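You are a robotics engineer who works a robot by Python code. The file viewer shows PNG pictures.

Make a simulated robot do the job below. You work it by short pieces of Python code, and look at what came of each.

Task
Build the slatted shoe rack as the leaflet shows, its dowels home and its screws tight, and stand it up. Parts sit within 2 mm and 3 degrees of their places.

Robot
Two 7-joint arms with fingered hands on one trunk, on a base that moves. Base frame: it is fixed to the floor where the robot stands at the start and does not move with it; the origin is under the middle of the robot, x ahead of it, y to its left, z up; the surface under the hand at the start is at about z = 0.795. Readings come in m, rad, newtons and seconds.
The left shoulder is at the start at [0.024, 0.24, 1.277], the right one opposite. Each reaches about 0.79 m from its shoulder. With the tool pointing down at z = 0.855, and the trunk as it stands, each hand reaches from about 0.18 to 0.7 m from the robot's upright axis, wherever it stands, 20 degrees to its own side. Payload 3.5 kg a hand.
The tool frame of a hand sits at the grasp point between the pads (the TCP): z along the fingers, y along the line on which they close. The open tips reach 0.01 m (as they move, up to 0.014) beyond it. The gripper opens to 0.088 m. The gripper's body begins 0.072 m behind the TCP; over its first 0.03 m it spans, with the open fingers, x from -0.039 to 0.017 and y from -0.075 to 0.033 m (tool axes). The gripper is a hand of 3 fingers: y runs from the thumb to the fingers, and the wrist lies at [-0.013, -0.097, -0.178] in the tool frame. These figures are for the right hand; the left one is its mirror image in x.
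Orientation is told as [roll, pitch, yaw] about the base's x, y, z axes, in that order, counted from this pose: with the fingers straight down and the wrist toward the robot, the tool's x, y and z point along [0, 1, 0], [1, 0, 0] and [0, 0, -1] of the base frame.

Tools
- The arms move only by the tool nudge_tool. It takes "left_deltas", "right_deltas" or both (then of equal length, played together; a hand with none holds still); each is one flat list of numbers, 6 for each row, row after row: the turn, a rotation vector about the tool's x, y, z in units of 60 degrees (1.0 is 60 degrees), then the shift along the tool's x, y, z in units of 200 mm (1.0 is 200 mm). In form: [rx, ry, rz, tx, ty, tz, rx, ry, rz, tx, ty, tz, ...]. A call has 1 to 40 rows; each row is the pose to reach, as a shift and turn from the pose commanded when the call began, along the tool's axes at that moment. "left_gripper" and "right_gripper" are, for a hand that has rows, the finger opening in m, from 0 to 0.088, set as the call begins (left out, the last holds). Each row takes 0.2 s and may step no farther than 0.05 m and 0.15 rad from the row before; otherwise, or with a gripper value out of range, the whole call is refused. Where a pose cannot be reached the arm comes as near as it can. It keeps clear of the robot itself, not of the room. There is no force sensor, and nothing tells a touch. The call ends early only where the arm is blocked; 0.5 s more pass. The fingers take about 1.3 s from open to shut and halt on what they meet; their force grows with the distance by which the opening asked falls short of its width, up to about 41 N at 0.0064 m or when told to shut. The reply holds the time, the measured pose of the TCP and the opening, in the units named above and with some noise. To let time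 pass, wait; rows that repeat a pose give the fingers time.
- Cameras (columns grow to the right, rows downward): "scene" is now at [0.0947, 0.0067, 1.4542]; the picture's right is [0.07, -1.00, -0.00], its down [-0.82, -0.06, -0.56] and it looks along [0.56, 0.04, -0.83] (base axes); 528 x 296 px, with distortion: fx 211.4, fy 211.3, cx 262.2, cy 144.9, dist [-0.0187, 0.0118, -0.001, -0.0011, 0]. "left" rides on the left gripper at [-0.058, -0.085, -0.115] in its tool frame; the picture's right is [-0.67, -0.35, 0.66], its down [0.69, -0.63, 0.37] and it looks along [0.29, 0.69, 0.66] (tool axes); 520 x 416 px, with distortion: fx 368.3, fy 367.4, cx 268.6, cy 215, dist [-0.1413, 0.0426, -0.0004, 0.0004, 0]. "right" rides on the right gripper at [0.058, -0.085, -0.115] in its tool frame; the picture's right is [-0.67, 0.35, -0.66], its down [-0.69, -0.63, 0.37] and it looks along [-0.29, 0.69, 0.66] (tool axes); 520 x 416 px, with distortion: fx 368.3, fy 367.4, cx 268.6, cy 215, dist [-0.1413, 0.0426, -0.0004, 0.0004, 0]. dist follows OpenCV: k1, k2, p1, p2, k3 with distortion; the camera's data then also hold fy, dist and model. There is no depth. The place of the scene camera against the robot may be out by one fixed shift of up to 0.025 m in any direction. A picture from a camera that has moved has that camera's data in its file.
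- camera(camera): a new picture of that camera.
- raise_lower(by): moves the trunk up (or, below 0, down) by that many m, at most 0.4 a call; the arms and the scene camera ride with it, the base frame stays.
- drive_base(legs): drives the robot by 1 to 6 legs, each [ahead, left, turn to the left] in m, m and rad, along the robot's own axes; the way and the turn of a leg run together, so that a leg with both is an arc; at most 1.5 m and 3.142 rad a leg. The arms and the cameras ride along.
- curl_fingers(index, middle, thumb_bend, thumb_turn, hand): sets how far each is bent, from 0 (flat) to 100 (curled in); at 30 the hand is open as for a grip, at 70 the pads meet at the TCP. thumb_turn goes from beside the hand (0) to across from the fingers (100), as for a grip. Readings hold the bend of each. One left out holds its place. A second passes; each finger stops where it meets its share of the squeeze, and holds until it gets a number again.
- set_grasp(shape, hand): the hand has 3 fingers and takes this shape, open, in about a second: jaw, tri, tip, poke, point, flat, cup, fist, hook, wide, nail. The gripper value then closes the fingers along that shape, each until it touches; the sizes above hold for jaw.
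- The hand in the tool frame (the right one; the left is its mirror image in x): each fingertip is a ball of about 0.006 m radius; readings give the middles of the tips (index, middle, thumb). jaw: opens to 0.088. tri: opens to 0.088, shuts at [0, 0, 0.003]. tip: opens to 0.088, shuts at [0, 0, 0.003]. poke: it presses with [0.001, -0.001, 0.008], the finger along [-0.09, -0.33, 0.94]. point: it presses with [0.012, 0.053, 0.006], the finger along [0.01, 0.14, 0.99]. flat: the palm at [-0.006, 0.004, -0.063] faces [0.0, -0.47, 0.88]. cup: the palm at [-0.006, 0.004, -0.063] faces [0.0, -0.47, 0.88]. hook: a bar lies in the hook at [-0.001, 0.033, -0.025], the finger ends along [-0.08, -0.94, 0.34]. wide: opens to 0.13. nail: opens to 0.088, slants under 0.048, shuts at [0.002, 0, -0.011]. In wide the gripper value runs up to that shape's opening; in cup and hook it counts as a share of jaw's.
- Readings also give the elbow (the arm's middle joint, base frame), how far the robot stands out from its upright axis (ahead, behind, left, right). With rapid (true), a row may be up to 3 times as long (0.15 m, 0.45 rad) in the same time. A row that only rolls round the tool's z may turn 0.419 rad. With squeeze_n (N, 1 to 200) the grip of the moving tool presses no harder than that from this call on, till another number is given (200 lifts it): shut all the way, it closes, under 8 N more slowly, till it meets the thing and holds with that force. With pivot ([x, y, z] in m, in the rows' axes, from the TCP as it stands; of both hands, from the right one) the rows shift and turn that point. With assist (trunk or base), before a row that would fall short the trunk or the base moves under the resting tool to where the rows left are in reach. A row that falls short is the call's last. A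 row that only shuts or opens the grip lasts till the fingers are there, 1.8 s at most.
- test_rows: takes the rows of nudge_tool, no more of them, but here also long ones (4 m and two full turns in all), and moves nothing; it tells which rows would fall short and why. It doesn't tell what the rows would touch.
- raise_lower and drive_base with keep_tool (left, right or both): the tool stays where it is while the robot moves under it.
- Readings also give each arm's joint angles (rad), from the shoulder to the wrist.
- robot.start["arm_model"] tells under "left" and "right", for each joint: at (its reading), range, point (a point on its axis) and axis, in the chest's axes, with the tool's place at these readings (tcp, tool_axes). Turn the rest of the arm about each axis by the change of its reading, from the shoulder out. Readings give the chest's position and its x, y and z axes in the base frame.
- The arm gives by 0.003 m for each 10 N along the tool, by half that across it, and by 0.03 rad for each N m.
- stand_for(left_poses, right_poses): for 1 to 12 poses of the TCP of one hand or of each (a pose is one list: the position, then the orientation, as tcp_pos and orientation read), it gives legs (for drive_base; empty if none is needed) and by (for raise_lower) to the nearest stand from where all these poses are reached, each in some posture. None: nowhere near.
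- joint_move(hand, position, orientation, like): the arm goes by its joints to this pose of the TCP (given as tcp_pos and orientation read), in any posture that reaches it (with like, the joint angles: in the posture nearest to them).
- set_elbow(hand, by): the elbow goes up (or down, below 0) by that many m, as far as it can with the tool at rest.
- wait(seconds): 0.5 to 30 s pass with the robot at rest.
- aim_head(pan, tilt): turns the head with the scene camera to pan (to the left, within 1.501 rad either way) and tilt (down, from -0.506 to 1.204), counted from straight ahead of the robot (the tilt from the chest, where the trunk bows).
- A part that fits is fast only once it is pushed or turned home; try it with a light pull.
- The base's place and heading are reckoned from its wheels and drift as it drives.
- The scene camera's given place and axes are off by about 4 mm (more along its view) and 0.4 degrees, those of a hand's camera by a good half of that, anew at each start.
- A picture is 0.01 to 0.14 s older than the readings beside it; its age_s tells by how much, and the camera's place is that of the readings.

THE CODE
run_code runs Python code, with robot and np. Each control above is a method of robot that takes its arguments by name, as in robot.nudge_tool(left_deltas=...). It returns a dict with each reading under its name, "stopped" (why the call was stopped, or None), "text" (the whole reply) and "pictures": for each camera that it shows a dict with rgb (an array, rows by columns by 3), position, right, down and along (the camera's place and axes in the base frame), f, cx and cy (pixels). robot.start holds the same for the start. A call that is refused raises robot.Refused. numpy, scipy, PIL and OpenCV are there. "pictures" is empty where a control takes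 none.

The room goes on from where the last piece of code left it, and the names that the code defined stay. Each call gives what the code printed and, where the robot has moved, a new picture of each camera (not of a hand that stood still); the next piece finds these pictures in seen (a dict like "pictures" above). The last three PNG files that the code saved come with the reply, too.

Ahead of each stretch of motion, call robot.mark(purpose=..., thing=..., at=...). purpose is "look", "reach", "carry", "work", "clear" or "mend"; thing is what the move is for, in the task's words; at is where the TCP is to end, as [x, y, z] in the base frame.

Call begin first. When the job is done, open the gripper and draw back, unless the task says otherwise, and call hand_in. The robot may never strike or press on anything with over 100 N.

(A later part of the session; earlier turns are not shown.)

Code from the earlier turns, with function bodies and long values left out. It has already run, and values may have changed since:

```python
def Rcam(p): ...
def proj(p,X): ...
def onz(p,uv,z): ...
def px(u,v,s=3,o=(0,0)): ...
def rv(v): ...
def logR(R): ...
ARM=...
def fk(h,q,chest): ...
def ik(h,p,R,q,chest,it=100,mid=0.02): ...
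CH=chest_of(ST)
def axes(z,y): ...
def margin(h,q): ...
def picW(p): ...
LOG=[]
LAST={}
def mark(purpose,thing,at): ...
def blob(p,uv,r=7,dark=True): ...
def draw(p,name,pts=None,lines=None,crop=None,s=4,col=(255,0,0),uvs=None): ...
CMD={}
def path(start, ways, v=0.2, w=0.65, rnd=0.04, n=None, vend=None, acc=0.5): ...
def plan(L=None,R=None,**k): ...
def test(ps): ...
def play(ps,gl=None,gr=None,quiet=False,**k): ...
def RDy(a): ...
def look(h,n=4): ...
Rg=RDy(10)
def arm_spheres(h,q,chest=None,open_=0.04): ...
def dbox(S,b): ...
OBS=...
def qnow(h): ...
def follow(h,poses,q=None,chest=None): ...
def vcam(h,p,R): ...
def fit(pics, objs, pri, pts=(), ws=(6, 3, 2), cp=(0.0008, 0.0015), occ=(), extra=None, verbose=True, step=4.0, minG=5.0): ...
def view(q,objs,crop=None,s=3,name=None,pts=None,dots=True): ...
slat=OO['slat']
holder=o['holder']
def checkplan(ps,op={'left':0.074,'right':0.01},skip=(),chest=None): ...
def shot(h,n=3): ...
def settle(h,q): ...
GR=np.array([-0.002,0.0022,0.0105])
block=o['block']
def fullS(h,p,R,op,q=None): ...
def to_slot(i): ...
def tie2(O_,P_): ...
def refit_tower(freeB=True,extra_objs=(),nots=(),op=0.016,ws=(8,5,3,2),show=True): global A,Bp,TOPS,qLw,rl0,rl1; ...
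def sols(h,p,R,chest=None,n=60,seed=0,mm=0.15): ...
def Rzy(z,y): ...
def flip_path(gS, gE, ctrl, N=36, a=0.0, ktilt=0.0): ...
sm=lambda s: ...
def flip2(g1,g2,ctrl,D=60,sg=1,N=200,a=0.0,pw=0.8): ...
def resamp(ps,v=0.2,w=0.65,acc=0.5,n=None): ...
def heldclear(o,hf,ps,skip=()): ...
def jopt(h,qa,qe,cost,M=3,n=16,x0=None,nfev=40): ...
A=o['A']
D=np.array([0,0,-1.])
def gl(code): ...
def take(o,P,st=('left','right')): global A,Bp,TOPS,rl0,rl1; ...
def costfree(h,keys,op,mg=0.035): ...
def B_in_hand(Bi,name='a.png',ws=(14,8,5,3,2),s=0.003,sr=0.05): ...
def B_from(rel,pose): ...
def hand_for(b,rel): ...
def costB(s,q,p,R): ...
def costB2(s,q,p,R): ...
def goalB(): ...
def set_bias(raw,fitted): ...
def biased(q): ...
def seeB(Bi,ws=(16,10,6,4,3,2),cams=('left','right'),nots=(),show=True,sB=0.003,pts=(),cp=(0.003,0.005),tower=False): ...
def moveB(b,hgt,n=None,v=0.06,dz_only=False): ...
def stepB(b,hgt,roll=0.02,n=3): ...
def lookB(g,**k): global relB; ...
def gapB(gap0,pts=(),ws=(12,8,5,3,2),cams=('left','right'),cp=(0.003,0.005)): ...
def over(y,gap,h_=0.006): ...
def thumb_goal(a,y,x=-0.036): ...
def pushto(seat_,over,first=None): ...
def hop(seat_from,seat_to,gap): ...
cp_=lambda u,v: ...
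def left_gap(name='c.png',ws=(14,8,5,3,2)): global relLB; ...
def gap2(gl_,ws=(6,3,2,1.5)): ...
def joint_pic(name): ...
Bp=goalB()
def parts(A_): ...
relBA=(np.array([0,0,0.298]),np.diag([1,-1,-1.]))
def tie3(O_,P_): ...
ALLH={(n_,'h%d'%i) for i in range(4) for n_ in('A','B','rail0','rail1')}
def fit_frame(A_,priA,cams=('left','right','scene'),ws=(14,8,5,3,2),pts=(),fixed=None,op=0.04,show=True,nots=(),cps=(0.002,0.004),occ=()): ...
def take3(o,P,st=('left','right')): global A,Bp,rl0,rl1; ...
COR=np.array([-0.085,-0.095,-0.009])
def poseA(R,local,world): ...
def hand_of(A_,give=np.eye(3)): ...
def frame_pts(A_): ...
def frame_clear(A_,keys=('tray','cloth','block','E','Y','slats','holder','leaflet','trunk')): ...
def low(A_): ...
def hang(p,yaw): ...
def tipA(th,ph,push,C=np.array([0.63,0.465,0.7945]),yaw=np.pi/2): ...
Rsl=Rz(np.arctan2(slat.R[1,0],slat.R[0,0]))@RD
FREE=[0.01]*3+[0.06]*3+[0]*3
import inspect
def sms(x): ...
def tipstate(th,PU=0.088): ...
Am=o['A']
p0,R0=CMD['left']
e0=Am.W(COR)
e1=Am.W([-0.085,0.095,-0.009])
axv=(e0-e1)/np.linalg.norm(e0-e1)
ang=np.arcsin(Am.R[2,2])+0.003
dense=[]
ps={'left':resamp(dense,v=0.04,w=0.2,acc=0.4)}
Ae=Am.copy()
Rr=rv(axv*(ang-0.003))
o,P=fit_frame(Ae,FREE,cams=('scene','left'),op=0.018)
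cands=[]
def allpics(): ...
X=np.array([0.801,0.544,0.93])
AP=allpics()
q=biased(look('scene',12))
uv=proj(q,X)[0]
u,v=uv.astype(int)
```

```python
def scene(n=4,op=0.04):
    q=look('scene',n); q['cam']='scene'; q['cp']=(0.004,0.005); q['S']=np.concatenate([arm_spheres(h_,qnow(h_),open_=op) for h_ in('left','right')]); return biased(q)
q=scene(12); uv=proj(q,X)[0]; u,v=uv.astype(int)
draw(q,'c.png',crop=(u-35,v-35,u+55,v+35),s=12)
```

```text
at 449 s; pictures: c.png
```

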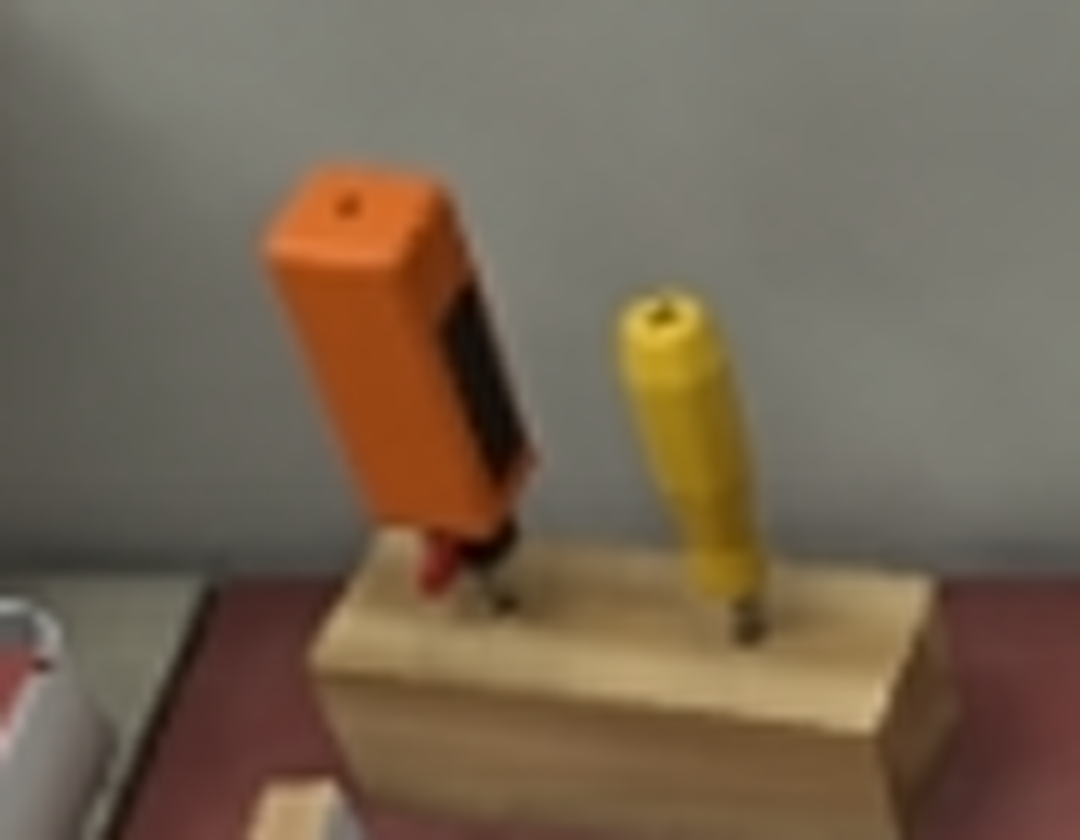

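```python
S_=P[0]
for uv in [(818,534),(814,471),(808,415),(472,545),(493,479),(512,422)]:
    b=blob(S_,px(*uv),r=2); Xh=onz(S_,b,A.p[2]+0.085); print(b,Xh,((np.ravel(Xh)-A.p)@A.R*1e3).round(1))
for uv in [(545,792),(600,778),(1003,776),(1025,715),(585,715)]: print(onz(S_,px(*uv),0.0))
print(robot.start['text'][:900])
print(Rg,GR,Rsl)
```

```text
[272.4491 177.5509] [[0.4668 0.2253 0.9651]] [ 85.3  67.8 297.9]
[270.6332 156.5996] [[0.5347 0.2276 0.9651]] [ 85.1  -0.1 297.6]
[269.6248 137.8513] [[0.6049 0.228  0.9651]] [ 84.8 -70.3 299.1]
[157.3964 180.9895] [[0.4585 0.5228 0.9651]] [85.3 67.8  0.4]
[164.101 159.175] [[0.5275 0.5247 0.9651]] [85.  -1.2  0.3]
[169.6008 140.3392] [[0.5966 0.5276 0.9651]] [ 84.7 -70.3  -0.6]
[[0.4368 0.7356 0.    ]]
[[0.4614 0.629  0.    ]]
[[ 0.4551 -0.1999  0.    ]]
[[ 0.5743 -0.2751  0.    ]]
[[0.5852 0.6827 0.    ]]
clock: 0.0
left_tcp_pos: [0.3688, 0.1681, 1.0225]
left_orientation: [-0.001, 0.0, 0.002]
left_grip_width: 0.0874
left_shape: jaw
left_bend: [30.0, 30.0, 30.0, 97.0]
left_fingertips: [[-0.0054, 0.0489, 0.002], [0.0087, 0.0495, 0.0029], [0.0007, -0.0504, 0.0003]]
left_joint angles: [0.258, 0.314, -0.335, 2.407, 1.058, -2.466, 1.494]
left_elbow: [0.1193, 0.3188, 1.0019]
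right_tcp_pos: [0.4296, -0.1446, 1.0347]
right_orientation: [0.0, 0.001, 0.001]
right_grip_width: 0.0874
right_shape: jaw
right_bend: [30.0, 30.0, 30.0, 97.0]
right_fingertips: [[0.0049, 0.0487, 0.0021], [-0.0094, 0.0497, 0.004], [-0.0001, -0.0498, 0.0011]]
right_joint angles: [0.361, -0.091, -0.129, 2.183, 0.71, -2.381, 1.03]
right_elbow: [0.1415, -0.2027, 1.002]
trunk travel left (down, up): [-0.352, 0.103]
robot x, y, heading: [0.0009, 0.0002, 0.001]
stands out: [0.493, 0.23, 0.386, 0.303]
chest position: [-0.0193, 0.0008
[[-0.1736  0.9848  0.    ]
 [ 0.9848  0.1736  0.    ]
 [ 0.      0.     -1.    ]] [-0.002   0.0022  0.0105] [[-0.0781  0.9969  0.    ]
 [ 0.9969  0.0781  0.    ]
 [ 0.      0.     -1.    ]]
at 449 s; pictures: none, as the robot has not moved
```

```python
print(slat,slat.holes,slat.skip,holder,holder.skip,A.holes)
qR=shot('right',3); qR['cp']=(0.003,0.004); qS=scene(4,0.05); qS['not']=ALLH; qR['not']=ALLH
o,P=fit([qR,qS],[slat,holder]+list(parts(A).values()),{'slat':[.003,.003,0.0005,0,0,.02,0,0,0],'holder':[.001,.001,0,0,0,.005,0,0,0]},ws=(8,5,3,2),minG=3)
view(P[0],o,s=2,name='a.png'); view(P[1],o,crop=(270,140,410,210),s=9,name='b.png')
RL=RDy(-90); print(RL)
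for tgt in ([0.54,0.575,1.04],[0.53,0.57,1.03]):
    vc=vcam('left',tgt,RL); print(proj(vc,[A.W([0.085,y,z]) for y,z in((0.069,0),(0.069,0.298),(0,0),(-0.069,0),(0.095,-0.021))]).round())
ps=plan(L=[(CMD['left'][0]+[-0.022,0,0.11],rv([0,0.35,0])@CMD['left'][1]),(np.array([0.49,0.36,1.06]),rv([0,-0.6,0])@RL),(np.array([0.54,0.575,1.04]),RL)],v=0.22,rnd=0.06)
checkplan(ps,op={'left':0.05,'right':0.07})
```

```text
slat p [0.5205 0.0063 0.8299] z-axis [0. 0. 1.] x-axis [0.9969 0.0781 0.    ] dim [ 48.1 340.4  13.8] [] set() holder p [0.6246 0.0438 0.808 ] z-axis [0. 0. 1.] x-axis [0.9981 0.0613 0.    ] dim [ 60.1 209.9  27. ] {'-0-', '0+-', '+0-', '0--'} [([-0.036, 0.062, 0], [0, 0, 1], 0.004), ([-0.036, 0.03, 0], [0, 0, 1], 0.004), ([-0.036, -0.03, 0], [0, 0, 1], 0.004), ([-0.036, -0.062, 0], [0, 0, 1], 0.004)]
n 656 rms px 0.29
  slat p [0.5208 0.0068 0.8308] z-axis [0. 0. 1.] x-axis [0.9973 0.0731 0.    ] dim [ 48.1 340.4  13.8] | d [ 0.3  0.4  0.9  0.   0.  -5. ] sd [0.5 0.9 0.3 0.  0.  2.  0.  0.  0. ]
  holder p [0.6257 0.0458 0.808 ] z-axis [0. 0. 1.] x-axis [0.9984 0.0561 0.    ] dim [ 60.1 209.9  27. ] | d [ 1.2  2.1  0.   0.   0.  -5.3] sd [0.4 0.3 0.  0.  0.  2.2 0.  0.  0. ]
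  cam right [-2.  -2.1  2.1 -4.9 -4.4  2.9]
  cam scene [ 3.2  0.2 -1.7  0.2 -3.7 -1.8]
[[ 1.  0.  0.]
 [ 0. -1.  0.]
 [ 0.  0. -1.]]
[[425. 160.]
 [255.  34.]
 [343. 239.]
 [270. 308.]
 [484. 145.]]
[[411. 168.]
 [245.  36.]
 [327. 250.]
 [253. 320.]
 [472. 154.]]
left ik err 0.0002 max dq [0.32 0.38 0.38 0.2  0.47 0.62 0.55] end [ 0.61  0.54  0.19  1.48  2.4  -2.77 -0.02] [(2, 'tr'), (-74, 'tr'), (-93, 'tr'), (-86, 'tr'), (-80, 'tr'), (-75, 'tr'), (-72, 'tr'), (-47, 'tr'), (-24, 'tr'), (21, 'tr'), (47, 'tr'), (57, 'tr'), (65, 'tr'), (66, 'A'), (65, 'A')]
every row is in reach
at 449 s; pictures: scene, a.png, b.png
```

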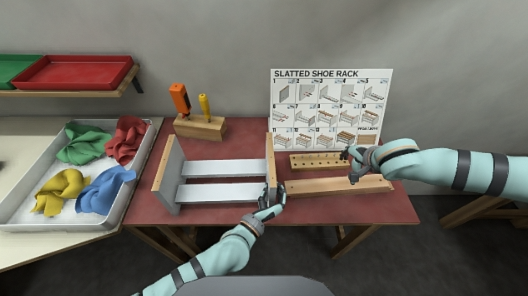

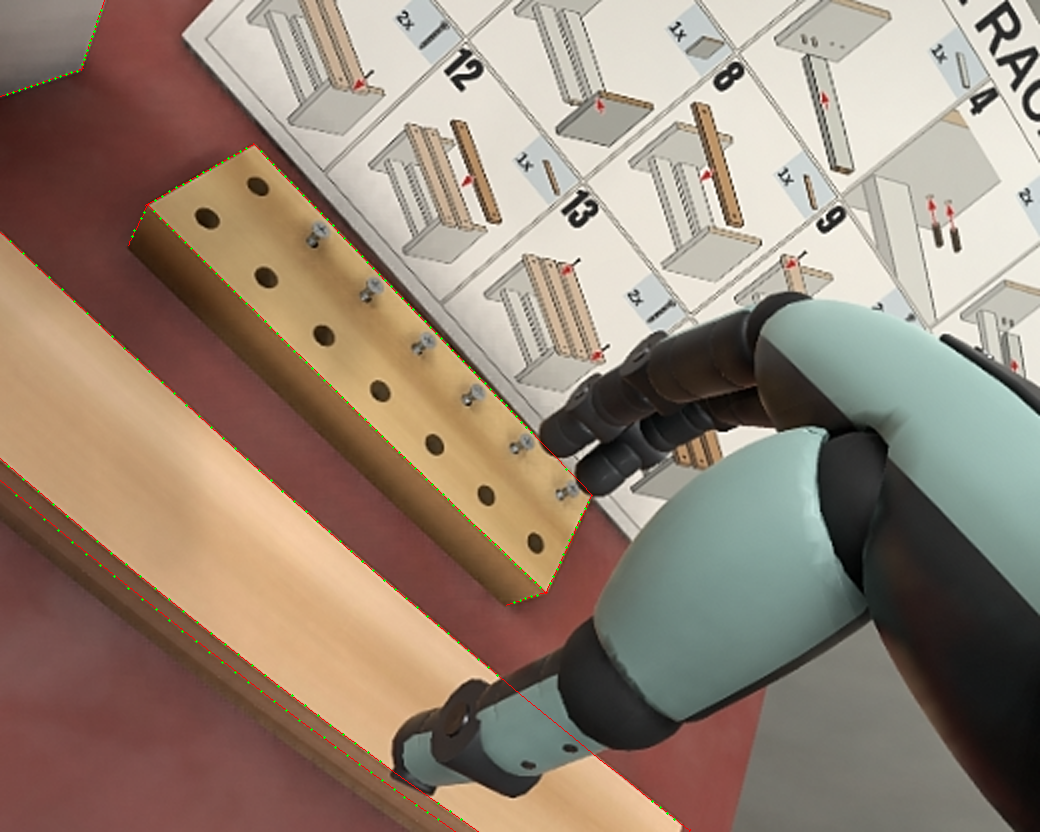

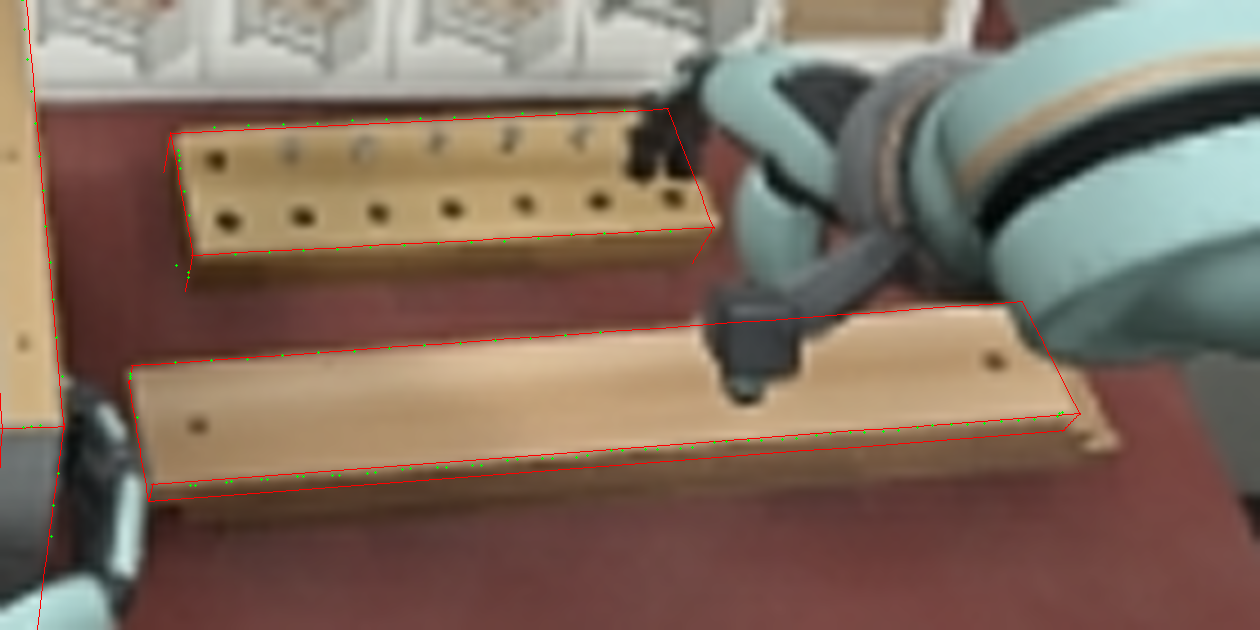

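```python
slat=o['slat']; holder=o['holder']; settle('right',P[0])
print(ARM['left']['rng'].T, CH)
def chest_at(du,dv,dz=0): return (CH[0]+[du,dv,dz],CH[1])
def showsols(h,p,R,ch=None,n=30):
    for q in sols(h,np.array(p),R,ch,n=n,mm=0.12):
        pts=fk(h,q,ch or CH)[2]; print('   ',q.round(2),'elbow',pts[3].round(2),'m %.2f'%margin(h,q))
for yaw in(-90,-60):
    print('watch',yaw); showsols('left',[0.535,0.57,1.035],RDy(yaw))
ch=chest_at(0.05,0.05)
print('driver'); showsols('left',[0.80,0.544,0.98],RDy(-10),ch)
for yaw in(-70,):
  for p_ in([0.459,0.523,1.13],[0.467,0.225,1.13],[0.605,0.228,1.13],[0.597,0.527,1.13]):
    print(yaw,p_); showsols('left',p_,RDy(yaw),ch,n=20)
```

```text
right true-cmd mm [-3.6 -0.9 -0.4] mrad [ 1.7  9.5 -2.9]
[[-1.1519 -0.4014 -2.5656  0.0349 -2.8623 -2.8623 -3.002 ]
 [ 2.9671  2.5656  2.5656  2.5133  2.8623  2.8623  3.002 ]] (array([0.0615, 0.2733, 1.2783]), array([[ 0.9995,  0.0037,  0.0299],
       [-0.0037,  1.    , -0.0009],
       [-0.0299,  0.0008,  0.9996]]))
watch -90
    [ 0.75  1.15 -0.66  1.52 -1.71  1.62  1.45] elbow [0.27 0.76 1.21] m 0.99
    [ 0.58  0.76 -0.08  1.51 -2.48  2.24  1.18] elbow [0.28 0.7  1.11] m 0.38
    [ 0.9   1.25 -0.93  1.53  2.49 -1.45 -0.86] elbow [0.28 0.76 1.25] m 0.37
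    [ 0.58  0.66  0.03  1.51  2.28 -2.43 -0.25] elbow [0.28 0.68 1.1 ] m 0.43
    [ 1.62  1.29 -2.03  1.53 -0.71  1.05  1.19] elbow [0.31 0.73 1.36] m 0.53
    [ 0.62  0.95 -0.32  1.51  2.3  -1.93 -0.54] elbow [0.27 0.73 1.15] m 0.56
watch -60
    [ 0.6   1.26 -0.59  1.76 -1.77  1.21  2.19] elbow [0.24 0.78 1.22] m 0.75
    [ 0.43  0.62  0.13  1.75 -2.72  2.13  1.69] elbow [0.25 0.68 1.07] m 0.14
    [ 0.85  1.4  -0.97  1.77  2.15 -0.97 -0.42] elbow [0.24 0.78 1.27] m 0.71
    [ 0.45  0.51  0.22  1.75  1.89 -2.3   0.07] elbow [0.26 0.65 1.06] m 0.56
    [ 1.23  1.47 -1.5   1.78  2.32 -0.75 -0.61] elbow [0.26 0.78 1.32] m 0.54
driver
    [ 1.03 -0.02  0.66  0.9   2.59  1.37  2.34] elbow [0.42 0.52 1.13] m 0.28
    [ 1.55  0.66 -2.06  0.9   2.01 -0.46  0.53] elbow [0.46 0.64 1.29] m 0.50
    [ 1.23  0.69 -1.27  0.9   1.45 -0.85  0.63] elbow [0.44 0.67 1.22] m 0.87
    [ 0.98  0.06  0.47  0.89  0.37 -1.38  0.07] elbow [0.42 0.54 1.13] m 0.46
    [ 0.94  0.27 -0.01  0.89  0.71 -1.33  0.3 ] elbow [0.42 0.6  1.13] m 0.67
    [ 1.05  0.57 -0.74  0.9   1.17 -1.09  0.55] elbow [0.43 0.66 1.17] m 0.86
    [ 1.37  0.71 -1.6   0.91 -1.85  0.69 -2.86] elbow [0.45 0.66 1.26] m 0.14
-70 [0.459, 0.523, 1.13]
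    [ 0.66  1.45 -0.48  2.34 -1.72  1.24  2.57] elbow [0.27 0.85 1.27] m 0.17
    [-0.54  2.42  0.42  2.26 -0.48  0.45  1.97] elbow [0.26 0.76 1.48] m 0.15
    [ 0.46  0.68  0.08  2.33 -2.61  2.4   2.03] elbow [0.31 0.74 1.08] m 0.18
    [ 1.02  1.62 -0.93  2.36  2.12 -0.98 -0.03] elbow [0.26 0.84 1.33] m 0.15
    [ 0.46  0.88 -0.02  2.33  2.21 -2.05  0.51] elbow [0.29 0.78 1.12] m 0.18
-70 [0.467, 0.225, 1.13]
    [ 0.79 -0.17 -0.47  1.98  2.67  2.57  2.06] elbow [0.36 0.47 1.08] m 0.19
    [ 2.46  0.41 -2.19  2.    0.76 -0.04  1.75] elbow [0.37 0.5  1.52] m 0.38
    [ 1.49  0.55 -1.19  2.01  1.58 -1.29  0.97] elbow [0.47 0.61 1.29] m 0.50
    [ 1.02  0.18 -0.71  1.99  1.59 -2.03  0.98] elbow [0.43 0.55 1.13] m 0.52
    [ 2.52  0.37 -2.25  2.   -1.15 -0.07 -2.57] elbow [0.36 0.48 1.53] m 0.32
-70 [0.605, 0.228, 1.13]
    [ 1.29  0.35 -0.85  1.46 -2.35  1.51  2.7 ] elbow [0.46 0.57 1.22] m 0.30
    [ 2.21  0.39 -2.22  1.46 -0.19  0.4   2.28] elbow [0.42 0.51 1.46] m 0.35
    [ 1.45  0.46 -1.1   1.47  1.78 -1.25  0.4 ] elbow [0.47 0.59 1.27] m 0.86
    [ 1.08  0.04 -0.42  1.45  1.48 -1.97  0.44] elbow [0.43 0.51 1.15] m 0.44
-70 [0.597, 0.527, 1.13]
    [ 0.94  1.13 -0.65  1.78 -1.84  1.48  2.24] elbow [0.35 0.79 1.24] m 0.73
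    [ 0.74  0.63 -0.06  1.77 -2.66  2.26  1.82] elbow [0.37 0.71 1.12] m 0.20
    [ 1.12  1.25 -0.94  1.79  2.22 -1.26 -0.17] elbow [0.35 0.8  1.29] m 0.64
    [ 0.74  0.67 -0.1   1.77  2.1  -2.19  0.28] elbow [0.37 0.72 1.13] m 0.67
at 449 s; pictures: none, as the robot has not moved
```

```python
qa=qnow('left'); TW=(np.array([0.53,0.575,1.035]),RDy(-70))
vc=vcam('left',*TW); print(proj(vc,[A.W([0.085,y,z]) for y,z in((0.069,0),(0.069,0.298),(0,0),(-0.069,0),(0.095,-0.021))]).round())
qe,e=ik('left',TW[0],TW[1],np.array([0.7,1.1,-0.6,1.65,2.15,-1.4,-0.4]),CH,60); print(qe,e)
def costL(s,q,p,R):
    S=fullS('left',p,R,0.06,q); w=min(1,3*s)
    return np.array([max(0,m0+(m1-m0)*w-dbox(S,OBS[k]).min())*80 for k,m0,m1 in(('B',0.012,0.03),('A',0.03,0.03),('rail0',0.018,0.03),('trunk',0.012,0.03),('tray',.03,.03),('table',.02,.03))])
dn,QQ,s_=jopt('left',qa,qe,costL,M=3,n=18,nfev=30)
off=CMD['left'][0]-dn[0][0]; dR=CMD['left'][1]@dn[0][1].T
dn2=[(p+off*(1-i/120),rv(logR(dR)*(1-i/120))@R) for i,(p,R) in enumerate(dn)]
psL=resamp(dn2,v=0.22,w=0.65)
Q,E=follow('left',psL)
for (p,R),q in zip(psL,Q):
    S=fullS('left',p,R,0.06,q); print(p.round(3),R[:,2].round(2),q.round(2),{k:int(dbox(S,OBS[k]).min()*1e3) for k in('B','A','rail0','trunk')})
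print(test({'left':psL}))
```

```text
[[459. 178.]
 [333. -36.]
 [351. 234.]
 [266. 275.]
 [527. 186.]]
[ 0.5969  1.2144 -0.5367  1.6902  2.1701 -1.3748 -0.4495] 4.511818482588158e-05
[0.489 0.233 0.886] [ 1.    0.   -0.01] [ 0.09  0.18 -0.91  1.5   1.1   0.36 -2.67] {'B': 1, 'A': 160, 'rail0': 19, 'trunk': 18}
[0.494 0.257 0.886] [ 1.    0.01 -0.03] [ 0.07  0.23 -0.87  1.55  1.15  0.32 -2.66] {'B': -19, 'A': 142, 'rail0': 17, 'trunk': 27}
[0.5   0.297 0.889] [ 1.    0.01 -0.05] [ 0.04  0.32 -0.81  1.63  1.22  0.24 -2.65] {'B': 5, 'A': 112, 'rail0': 16, 'trunk': 48}
[0.504 0.338 0.9  ] [ 1.    0.01 -0.07] [ 0.    0.41 -0.73  1.73  1.31  0.14 -2.63] {'B': 46, 'A': 74, 'rail0': 26, 'trunk': 63}
[0.502 0.377 0.918] [ 1.   -0.02 -0.09] [-0.05  0.5  -0.62  1.84  1.42 -0.01 -2.61] {'B': 85, 'A': 43, 'rail0': 44, 'trunk': 68}
[0.493 0.408 0.945] [ 0.99 -0.09 -0.14] [-0.15  0.51 -0.42  1.97  1.47 -0.32 -2.46] {'B': 118, 'A': 31, 'rail0': 70, 'trunk': 70}
[0.482 0.414 0.959] [ 0.96 -0.16 -0.24] [-0.14  0.59 -0.39  2.05  1.46 -0.44 -2.21] {'B': 127, 'A': 32, 'rail0': 90, 'trunk': 74}
[0.48  0.41  0.959] [ 0.92 -0.2  -0.34] [-0.11  0.61 -0.38  2.07  1.43 -0.53 -1.99] {'B': 124, 'A': 34, 'rail0': 94, 'trunk': 75}
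[0.482 0.406 0.957] [ 0.87 -0.21 -0.44] [-0.07  0.61 -0.38  2.06  1.41 -0.6  -1.79] {'B': 120, 'A': 34, 'rail0': 90, 'trunk': 75}
[0.489 0.404 0.957] [ 0.82 -0.22 -0.53] [-0.02  0.62 -0.37  2.05  1.4  -0.68 -1.58] {'B': 118, 'A': 33, 'rail0': 88, 'trunk': 76}
[0.499 0.409 0.963] [ 0.75 -0.23 -0.62] [ 0.05  0.65 -0.36  2.03  1.42 -0.77 -1.38] {'B': 124, 'A': 30, 'rail0': 92, 'trunk': 77}
[0.51  0.423 0.976] [ 0.67 -0.22 -0.71] [ 0.13  0.71 -0.34  2.02  1.49 -0.87 -1.17] {'B': 139, 'A': 31, 'rail0': 104, 'trunk': 80}
[0.519 0.445 0.995] [ 0.58 -0.19 -0.79] [ 0.21  0.8  -0.32  2.01  1.59 -0.98 -0.99] {'B': 163, 'A': 29, 'rail0': 124, 'trunk': 84}
[0.525 0.469 1.013] [ 0.49 -0.16 -0.86] [ 0.29  0.9  -0.32  1.98  1.71 -1.08 -0.84] {'B': 191, 'A': 32, 'rail0': 143, 'trunk': 87}
[0.528 0.494 1.025] [ 0.39 -0.11 -0.91] [ 0.36  0.99 -0.33  1.94  1.82 -1.17 -0.72] {'B': 217, 'A': 44, 'rail0': 157, 'trunk': 90}
[0.53  0.517 1.032] [ 0.29 -0.07 -0.96] [ 0.42  1.06 -0.35  1.88  1.92 -1.25 -0.62] {'B': 240, 'A': 54, 'rail0': 168, 'trunk': 92}
[0.53  0.539 1.034] [ 0.18 -0.04 -0.98] [ 0.48  1.11 -0.39  1.82  2.01 -1.32 -0.54] {'B': 261, 'A': 62, 'rail0': 174, 'trunk': 93}
[0.53  0.559 1.034] [ 0.08 -0.01 -1.  ] [ 0.52  1.14 -0.43  1.75  2.08 -1.39 -0.47] {'B': 279, 'A': 59, 'rail0': 174, 'trunk': 93}
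[0.53  0.571 1.035] [ 0.02 -0.   -1.  ] [ 0.55  1.16 -0.45  1.7   2.13 -1.43 -0.43] {'B': 291, 'A': 59, 'rail0': 174, 'trunk': 93}
[0.53  0.575 1.035] [ 0.  0. -1.] [ 0.56  1.17 -0.46  1.69  2.14 -1.44 -0.41] {'B': 295, 'A': 59, 'rail0': 175, 'trunk': 93}
every row is in reach
left fingertips at the last pose, as now bent (base frame): [[0.613, 0.475, 1.027], [0.628, 0.477, 1.027], [0.615, 0.499, 1.029]]
at 449 s; pictures: scene
```

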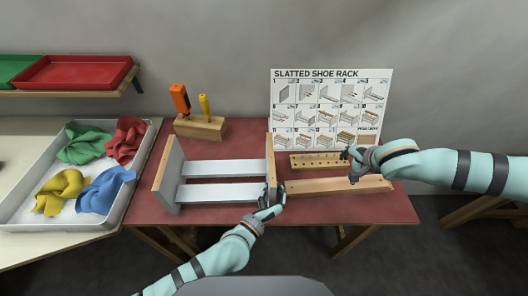

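```python
p0,R0=CMD['left']
for d,rot in (([-0.065,0,0.0],[0,0,0]),([-0.065,0,0.02],[0,0,0]),([-0.065,0,0.02],[0,0,-0.25]),([-0.06,0,0.03],[0,0.15,-0.25]),([0,0,0.10],[0,0,0]),([0,0,0.10],[0,0,-0.25]),([-0.02,0,0.10],[0,0.2,-0.3]),([-0.065,0,0.0],[-0.3,0,-0.25]),([-0.065,0,0.0],[0.3,0,-0.25])):
    ps=path((p0,R0),[(p0+d,rv(rot)@R0)],n=8); Q,E=follow('left',ps)
    print(d,rot,Q[-1].round(2),fk('left',Q[-1],CH)[2][3].round(2),[(int(dbox(fullS('left',p,R,0.07,q),OBS['B']).min()*1e3),int(dbox(fullS('left',p,R,0.07,q),OBS['trunk']).min()*1e3)) for (p,R),q in zip(ps,Q)])
```

```text
[-0.065, 0, 0.0] [0, 0, 0] [-0.07  0.19 -0.97  1.61  1.03  0.41 -2.75] [0.09 0.55 0.98] [(10, 12), (14, 9), (19, 0), (21, -11), (23, -21), (25, -26), (26, -28), (27, -29)]
[-0.065, 0, 0.02] [0, 0, 0] [-0.14  0.16 -0.91  1.7   1.09  0.3  -2.82] [0.07 0.54 0.98] [(10, 12), (14, 8), (19, -2), (21, -16), (23, -28), (25, -33), (26, -34), (27, -34)]
[-0.065, 0, 0.02] [0, 0, -0.25] [ 0.1   0.4  -1.07  1.73  1.1   0.28 -2.55] [0.14 0.61 0.99] [(10, 14), (13, 15), (18, 15), (21, 18), (23, 23), (23, 24), (23, 24), (23, 25)]
[-0.06, 0, 0.03] [0, 0.15, -0.25] [-0.22  0.09 -0.65  1.83  1.22 -0.39 -2.58] [0.05 0.52 0.98] [(10, 13), (12, 12), (17, 6), (20, -4), (23, -20), (23, -23), (23, -22), (23, -21)]
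[0, 0, 0.1] [0, 0, 0] [-0.32 -0.31 -0.48  1.84  1.06 -0.46 -2.79] [0.04 0.41 1.  ] [(9, 11), (9, 6), (9, -5), (9, -33), (9, -65), (9, -77), (11, -82), (12, -83)]
[0, 0, 0.1] [0, 0, -0.25] [-0.08  0.03 -0.55  1.86  1.2  -0.48 -2.53] [0.09 0.51 0.98] [(8, 14), (8, 16), (7, 17), (5, 8), (3, -5), (3, -5), (5, -4), (7, -3)]
[-0.02, 0, 0.1] [0, 0.2, -0.3] [-0.19 -0.14 -0.44  1.98  1.07 -0.9  -2.19] [0.06 0.46 0.98] [(9, 13), (9, 10), (10, -10), (11, -36), (13, -39), (15, -37), (19, -35), (21, -35)]
[-0.065, 0, 0.0] [-0.3, 0, -0.25] [ 0.29  0.4  -1.33  1.48  0.76  0.84 -2.14] [0.19 0.6  1.  ] [(10, 16), (13, 21), (17, 27), (19, 35), (21, 40), (22, 40), (22, 40), (22, 40)]
[-0.065, 0, 0.0] [0.3, 0, -0.25] [-0.25  0.06 -0.65  1.76  1.07 -0.38 -2.82] [0.04 0.51 0.98] [(10, 13), (13, 10), (17, 2), (19, -10), (22, -26), (22, -32), (22, -32), (22, -32)]
at 449 s; pictures: none, as the robot has not moved
```

```python
TW=(np.array([0.525,0.585,1.035]),RDy(-84))
vc=vcam('left',*TW); print(proj(vc,[A.W([0.085,y,z]) for y,z in((0.069,0),(0.069,0.298),(0,0),(-0.069,0),(0.095,-0.021))]).round())
qe,e=ik('left',TW[0],TW[1],np.array([0.6,1.1,-0.5,1.6,2.2,-1.5,-0.5]),CH,60)
seg1=path((p0,R0),[(p0+[-0.075,0.004,0.02],rv([-0.05,0,-0.27])@R0)],n=20); Q1,_=follow('left',seg1)
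def costL(s,q,p,R):
    S=fullS('left',p,R,0.07,q); w=min(1,3*s)
    return np.r_[[max(0,m0+(m1-m0)*w-dbox(S,OBS[k]).min())*80 for k,m0,m1 in(('B',0.022,0.035),('A',0.035,0.035),('rail0',0.03,0.035),('trunk',0.018,0.03),('tray',.03,.03),('table',.02,.03))]]
dn,QQ,s_=jopt('left',Q1[-1],qe,costL,M=3,n=20,nfev=30)
def smooth(dn,k=6):
    out=[]
    for i in range(len(dn)):
        m=min(k,i,len(dn)-1-i); w=dn[i-m:i+m+1]
        out.append((np.mean([a[0] for a in w],0),rv(np.mean([logR(a[1]@dn[i][1].T) for a in w],0))@dn[i][1]))
    return out
def even(dn,step=0.005,k=0.3):
    L=sum(max(np.linalg.norm(b[0]-a[0]),k*np.linalg.norm(logR(b[1]@a[1].T))) for a,b in zip(dn,dn[1:]))
    return [dn[0]]+resamp(dn,v=0.2,w=0.2/k,acc=1e-4,n=max(2,int(L/step)))
dnL=smooth(even([(p0,R0)]+seg1+dn[1:]),4)
psL=resamp(dnL,v=0.22,w=0.68)
Q,E=follow('left',psL)
for (p,R),q in zip(psL,Q):
    S=fullS('left',p,R,0.07,q); print(p.round(3),R[:,2].round(2),q.round(2),{k:int(dbox(S,OBS[k]).min()*1e3) for k in('B','A','rail0','trunk')})
print(test({'left':psL}))
```

```text
[[408. 164.]
 [264.  16.]
 [322. 235.]
 [249. 295.]
 [466. 155.]]
[0.48  0.225 0.888] [ 1.   -0.03 -0.01] [ 0.09  0.19 -0.94  1.51  1.09  0.37 -2.65] {'B': 12, 'A': 164, 'rail0': 21, 'trunk': 15}
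[0.459 0.226 0.894] [ 0.99 -0.1  -0.  ] [ 0.1   0.28 -1.    1.59  1.08  0.36 -2.59] {'B': 19, 'A': 162, 'rail0': 28, 'trunk': 19}
[0.425 0.229 0.903] [ 0.97 -0.23 -0.  ] [ 0.13  0.41 -1.11  1.7   1.05  0.37 -2.49] {'B': 27, 'A': 159, 'rail0': 45, 'trunk': 27}
[0.413 0.254 0.896] [ 0.95 -0.29 -0.1 ] [ 0.09  0.51 -1.06  1.81  1.19  0.19 -2.47] {'B': 27, 'A': 143, 'rail0': 45, 'trunk': 43}
[0.414 0.281 0.898] [ 0.91 -0.34 -0.22] [-0.01  0.54 -0.86  1.91  1.35 -0.14 -2.41] {'B': 29, 'A': 113, 'rail0': 44, 'trunk': 60}
[0.424 0.306 0.911] [ 0.87 -0.36 -0.34] [-0.07  0.51 -0.67  1.98  1.33 -0.46 -2.13] {'B': 33, 'A': 83, 'rail0': 50, 'trunk': 69}
[0.442 0.33  0.924] [ 0.83 -0.33 -0.45] [-0.04  0.54 -0.57  2.03  1.28 -0.63 -1.81] {'B': 46, 'A': 61, 'rail0': 59, 'trunk': 71}
[0.462 0.354 0.937] [ 0.78 -0.28 -0.56] [ 0.02  0.56 -0.5   2.06  1.27 -0.77 -1.53] {'B': 66, 'A': 53, 'rail0': 70, 'trunk': 72}
[0.483 0.376 0.953] [ 0.72 -0.23 -0.65] [ 0.09  0.61 -0.44  2.06  1.31 -0.91 -1.29] {'B': 87, 'A': 37, 'rail0': 85, 'trunk': 75}
[0.502 0.399 0.971] [ 0.64 -0.19 -0.74] [ 0.2   0.67 -0.4   2.04  1.41 -1.03 -1.07] {'B': 109, 'A': 36, 'rail0': 103, 'trunk': 78}
[0.517 0.422 0.989] [ 0.55 -0.15 -0.82] [ 0.3   0.76 -0.38  2.    1.55 -1.15 -0.91] {'B': 136, 'A': 42, 'rail0': 122, 'trunk': 81}
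[0.526 0.45  1.004] [ 0.44 -0.12 -0.89] [ 0.4   0.85 -0.39  1.94  1.72 -1.26 -0.8 ] {'B': 165, 'A': 34, 'rail0': 138, 'trunk': 84}
[0.531 0.481 1.015] [ 0.33 -0.08 -0.94] [ 0.48  0.94 -0.4   1.86  1.89 -1.36 -0.73] {'B': 197, 'A': 37, 'rail0': 151, 'trunk': 87}
[0.531 0.516 1.023] [ 0.21 -0.04 -0.98] [ 0.54  1.01 -0.42  1.77  2.05 -1.46 -0.68] {'B': 232, 'A': 50, 'rail0': 161, 'trunk': 89}
[0.529 0.553 1.029] [ 0.1  -0.01 -1.  ] [ 0.58  1.08 -0.44  1.67  2.2  -1.56 -0.64] {'B': 268, 'A': 54, 'rail0': 166, 'trunk': 90}
[0.526 0.577 1.033] [ 0.02 -0.   -1.  ] [ 0.6   1.12 -0.46  1.6   2.29 -1.63 -0.62] {'B': 292, 'A': 57, 'rail0': 171, 'trunk': 91}
[0.525 0.585 1.035] [ 0. -0. -1.] [ 0.61  1.13 -0.46  1.58  2.32 -1.65 -0.61] {'B': 301, 'A': 60, 'rail0': 174, 'trunk': 92}
every row is in reach
left fingertips at the last pose, as now bent (base frame): [[0.607, 0.487, 1.027], [0.622, 0.485, 1.027], [0.615, 0.51, 1.028]]
at 449 s; pictures: scene
```

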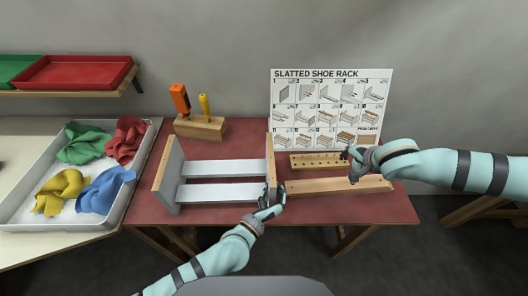

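```python
mark('clear','shoe rack frame',TW[0])
play({'left':[CMD['left']]},gl=0.07,quiet=True)
slat.p[2]=0.8302
Rsl=axes(D,slat.R[:,0]); gS=slat.p+Rsl[:,0]*0.002; gS[2]=0.8355
psR=path(CMD['right'],[(gS+[0,0,0.022],Rsl)],n=len(psL))
r=play({'left':psL,'right':psR})
qL=shot('left',3); qR=shot('right',3); qS=scene(4,0.07)
for q in(qL,qR,qS): q['not']=ALLH
qL['cp']=(0.003,0.004); qR['cp']=(0.002,0.003)
big=[0.02]*3+[0.1]*3+[0]*3
o,P=fit([qL,qR,qS],list(parts(A).values())+[slat,holder,block],{'A':[.003,.003,.001,.003,.003,.02,0,0,0],'rail0':big,'rail1':big,'B':big,'slat':[.002,.002,0.0003,0,0,.01,0,0,0]},ws=(12,8,5,3,2),minG=3,extra=tie3)
view(P[0],o,s=2,name='a.png'); view(P[1],o,s=2,name='b.png'); view(P[2],o,s=3,name='c.png',dots=False)
```

```text
["left joints allow a turn about the tool's z of: [0.175, -1.222]"]
left n 17 at [0.5269 0.5883 1.0313] err mm [ 1.9  3.3 -3.7] rot [-0.008 -0.007 -0.001] grip 0.0712 q [ 0.65  1.19 -0.57  1.57  2.35 -1.56 -0.69]
right n 17 at [0.5197 0.0089 0.8585] err mm [-0.9  0.1  1. ] rot [-0.002  0.005 -0.004] grip 0.0712 q [ 0.71  1.1  -1.29  1.85  0.61 -0.96  1.58]
["left joints allow a turn about the tool's z of: [1.222, -2.443]", "right joints allow a turn about the tool's z of: [2.269, -5.585]"]
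n 1047 rms px 0.25
  A p [0.5278 0.526  0.8804] z-axis [ 0.0271 -0.9996 -0.0019] x-axis [-0.002  -0.0019  1.    ] dim [170. 190.  18.] | d [ 1.2  0.9  0.2  1.5  1.8 -0.8] sd [0.7 0.7 0.7 1.2 1.9 1.4 0.  0.  0. ]
  rail0 p [0.486  0.3758 0.844 ] z-axis [ 0.0021  0.002  -1.    ] x-axis [0.9996 0.027  0.0021] dim [ 57.8 279.9  17.9] | d [ 1.1  0.9  0.1  1.5  1.7 -0.8] sd [0.6 0.8 0.6 1.5 2.2 1.5 0.  0.  0. ]
  rail1 p [0.5776 0.3783 0.8441] z-axis [ 0.0022  0.0018 -1.    ] x-axis [0.9996 0.0272 0.0023] dim [ 57.8 280.   18. ] | d [ 0.8  0.8 -0.1  1.4  1.6 -0.7] sd [0.6 0.7 0.6 1.5 2.2 1.6 0.  0.  0. ]
  B p [0.536  0.2282 0.8798] z-axis [-0.0273  0.9996  0.0016] x-axis [-0.0022 -0.0017  1.    ] dim [170. 190.  18.] | d [ 1.1  1.  -0.3  1.3  1.6 -0.6] sd [0.5 0.7 0.5 1.5 2.  1.7 0.  0.  0. ]
  slat p [0.5211 0.0075 0.8301] z-axis [0. 0. 1.] x-axis [0.9973 0.0738 0.    ] dim [ 48.1 340.4  13.8] | d [ 0.3  0.7 -0.1  0.   0.   0.8] sd [0.3 0.9 0.3 0.  0.  1.2 0.  0.  0. ]
  cam left [-0.4  3.5  1.5  3.7 -2.9  1.7]
  cam right [-2.1 -3.   1.7 -2.6 -2.9  3. ]
  cam scene [ 2.6 -0.6 -1.2 -0.5 -3.6  0.8]
at 456 s; pictures: scene, right, left, a.png, b.png, c.png
```

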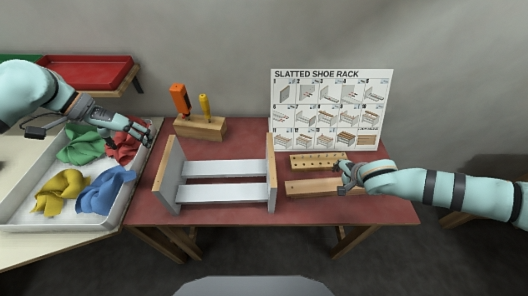

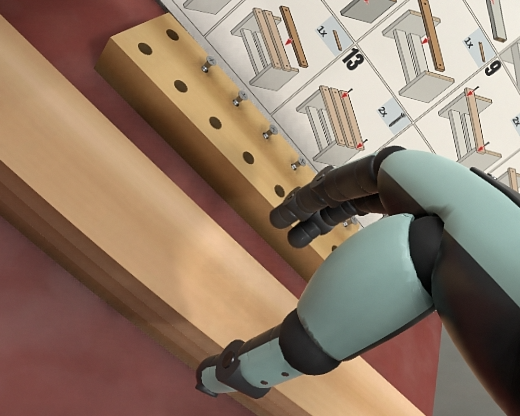

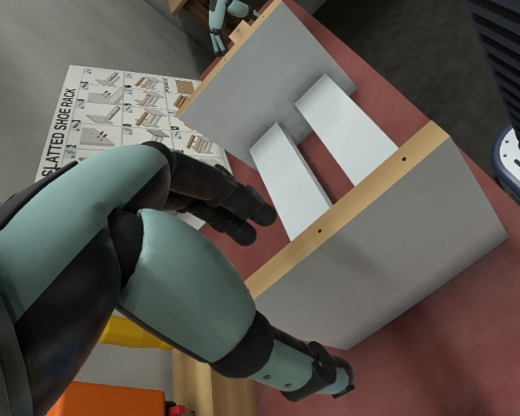

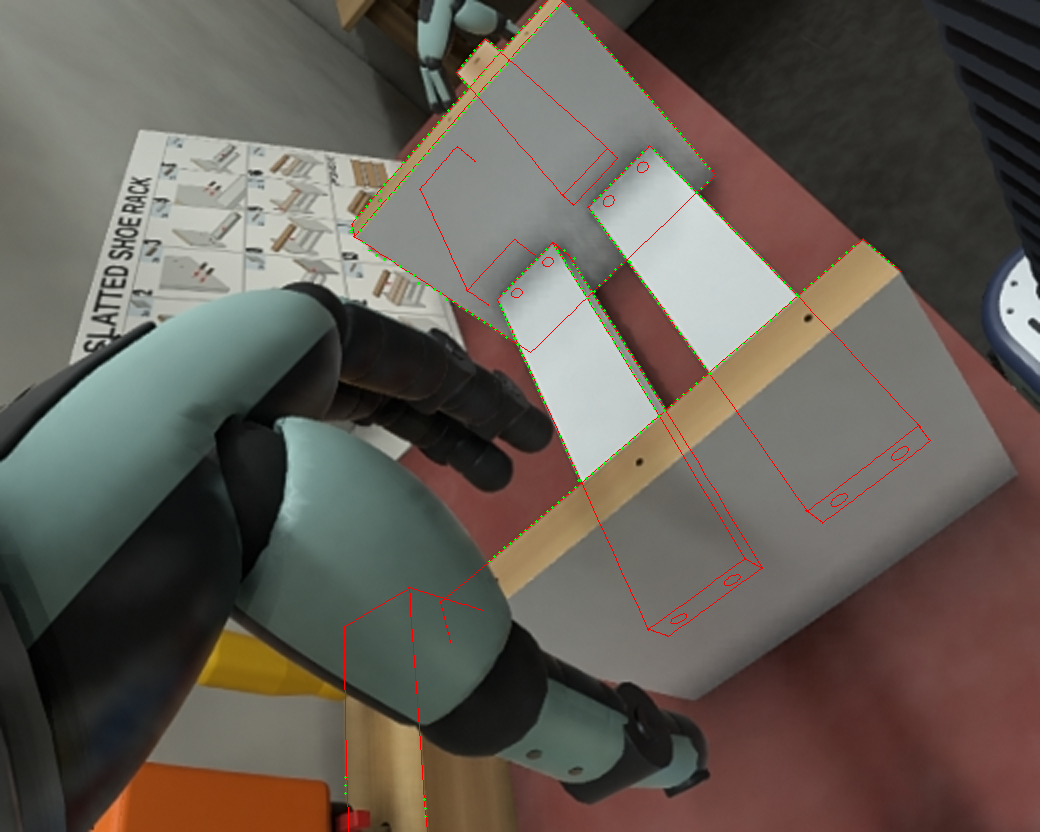

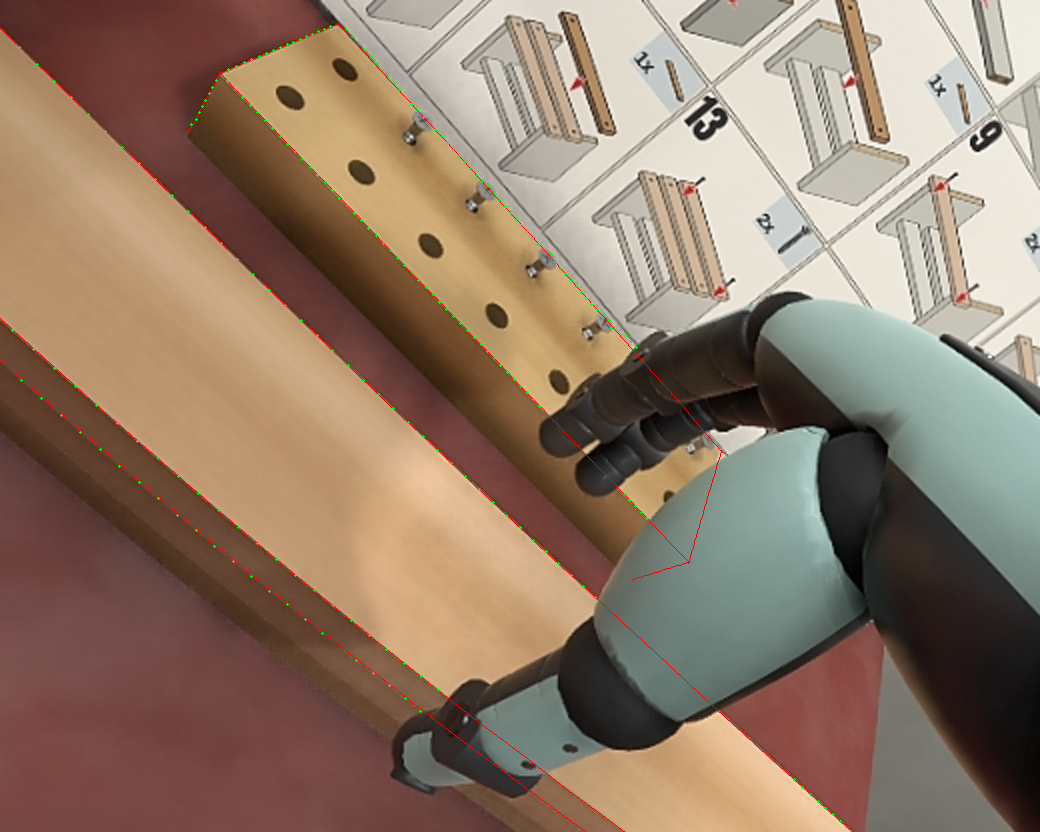

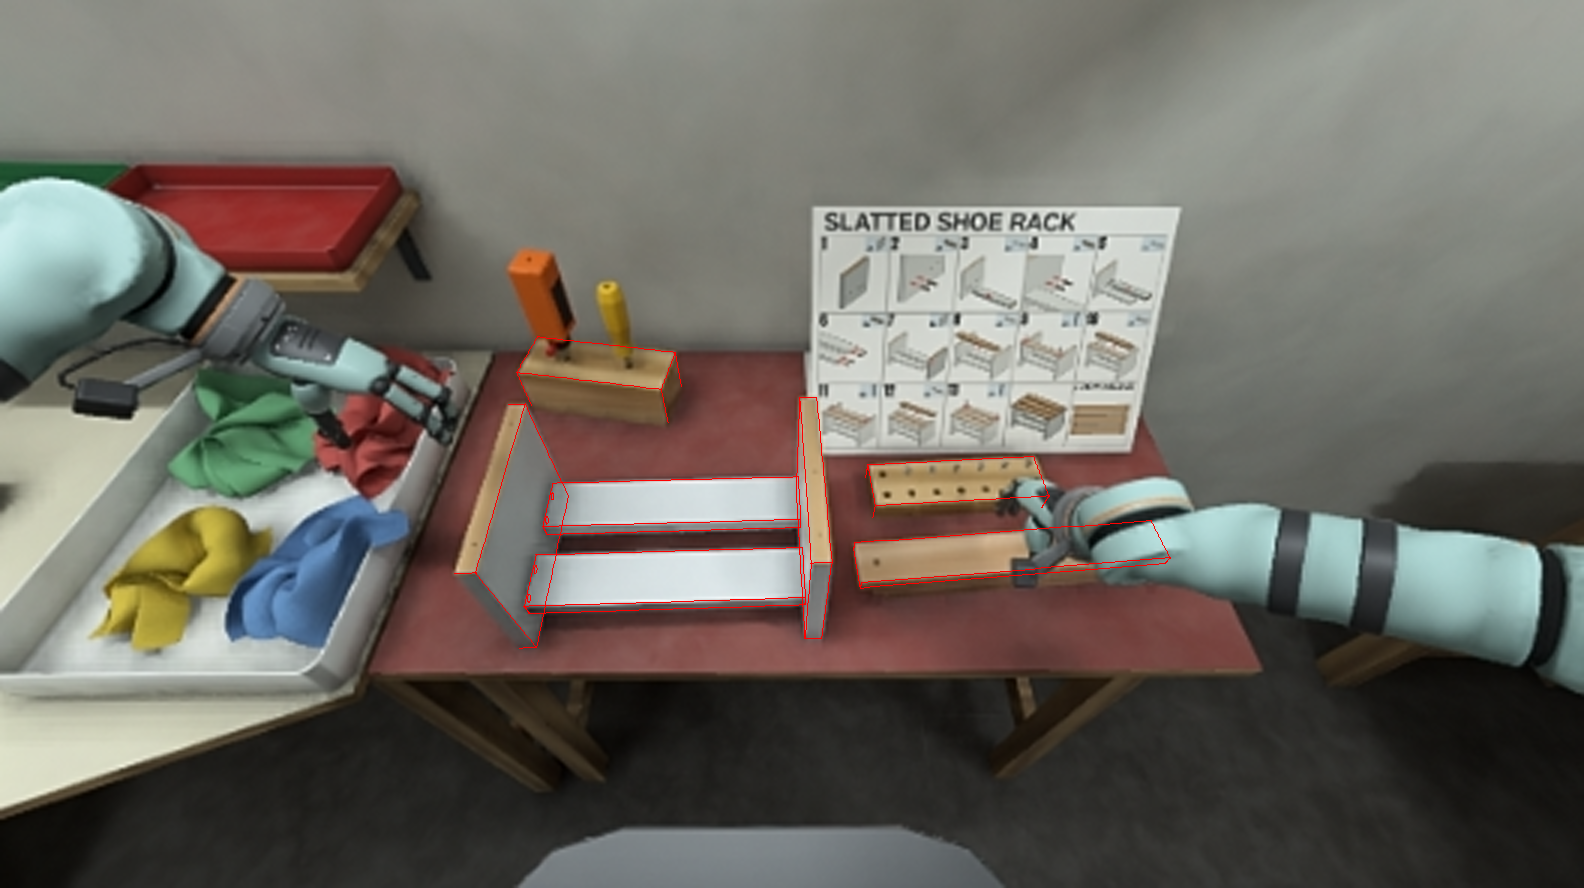

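```python
print(A.skip,Bp.skip,Bp.holes,relBA)
A=o['A']; A.skip=set(); Bp.skip=set(); slat=o['slat']
oo,PP=fit([P[0],P[2]],list(parts(A).values())+[slat,holder,block],{'A':[.003,.003,.001,.003,.003,.02,0,0,0],'rail0':big,'rail1':big,'B':big},ws=(4,3,2,1.5),minG=3,extra=tie3)
for uv in((808,318),(640,462)):
    b=blob(PP[0],px(*uv,s=2),r=5); Xh=onz(PP[0],b,oo['A'].W([0.085,0,0])[2]); print(((np.ravel(Xh)-oo['A'].p)@oo['A'].R*1e3).round(2))
o2,P2=fit([PP[0],PP[1]],list(oo.values()),{'A':[.002,.002,.001,.003,.003,.02,0,0,0],'B':[.002,.002,.001,.003,.003,.02,0,0,0]},ws=(3,2,1.5),minG=3)
print([((o2['B'].W([0,y,0])-o2['A'].p)@o2['A'].R*1e3).round(2) for y in(-.06,.06)])
draw(P[0],'a.png',crop=(230,50,380,180),s=8); draw(P[0],'b.png',crop=(40,340,240,416),s=7); view(PP[0],oo,s=2,name='c.png')
```

```text
{'-0-', '0+-', '+0-', '0--'} set() [([-0.036, 0.062, 0], [0, 0, 1], 0.004), ([-0.036, 0.03, 0], [0, 0, 1], 0.004), ([-0.036, -0.03, 0], [0, 0, 1], 0.004), ([-0.036, -0.062, 0], [0, 0, 1], 0.004)] (array([0.   , 0.   , 0.298]), array([[ 1.,  0.,  0.],
       [ 0., -1.,  0.],
       [ 0.,  0., -1.]]))
n 981 rms px 0.24
  A p [0.528  0.5259 0.8803] z-axis [ 0.0266 -0.9996 -0.0011] x-axis [-0.0011 -0.0011  1.    ] dim [170. 190.  18.] | d [ 0.2 -0.  -0.  -0.8  0.9 -0.5] sd [0.7 0.6 0.6 1.1 1.9 1.3 0.  0.  0. ]
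  rail0 p [0.4861 0.3758 0.8441] z-axis [ 0.0011  0.0012 -1.    ] x-axis [0.9996 0.0266 0.0012] dim [ 57.8 279.9  17.9] | d [ 0.2 -0.1  0.1 -0.7  0.9 -0.5] sd [0.5 0.6 0.6 1.4 2.1 1.4 0.  0.  0. ]
  rail1 p [0.5778 0.3782 0.8441] z-axis [ 0.0013  0.0012 -1.    ] x-axis [0.9996 0.0266 0.0013] dim [ 57.8 280.   18. ] | d [-0.2 -0.1 -0.  -0.8  0.7 -0.5] sd [0.5 0.6 0.5 1.4 2.1 1.4 0.  0.  0. ]
  B p [0.5361 0.2282 0.8798] z-axis [-0.0268  0.9996  0.0009] x-axis [-0.0013 -0.0009  1.    ] dim [170. 190.  18.] | d [ 0.2  0.1  0.  -1.   0.7 -0.3] sd [0.4 0.6 0.5 1.5 2.  1.6 0.  0.  0. ]
  cam left [-0.4  0.1  0.4  0.5  0.7 -0.2]
  cam scene [ 1.2  0.2  1.3  0.1 -1.6  0.5]
[85.08 67.89 -0.38]
[85.    0.52 -0.45]
n 951 rms px 0.23
  A p [0.5283 0.5263 0.8817] z-axis [ 0.024  -0.9997  0.0036] x-axis [0.0007 0.0036 1.    ] dim [170. 190.  18.] | d [ 0.2  0.3  1.4 -4.8  1.8 -2.6] sd [0.2 0.4 0.4 1.5 1.6 1.4 0.  0.  0. ]
  B p [0.5362 0.2283 0.8798] z-axis [-0.0273  0.9996 -0.0005] x-axis [-0.0016  0.0005  1.    ] dim [170. 190.  18.] | d [ 0.1  0.1 -0.1 -1.4 -0.3  0.5] sd [0.1 0.4 0.3 2.4 1.8 3.4 0.  0.  0. ]
  cam left [-0.  -0.4  0.6 -0.4 -0.1  0.2]
  cam scene [-1.  -2.1 -1.5 -2.6  1.2  0.2]
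[array([ -3.15,  59.22, 298.28]), array([ -2.87, -60.78, 297.88])]
at 456 s; pictures: a.png, b.png, c.png
```

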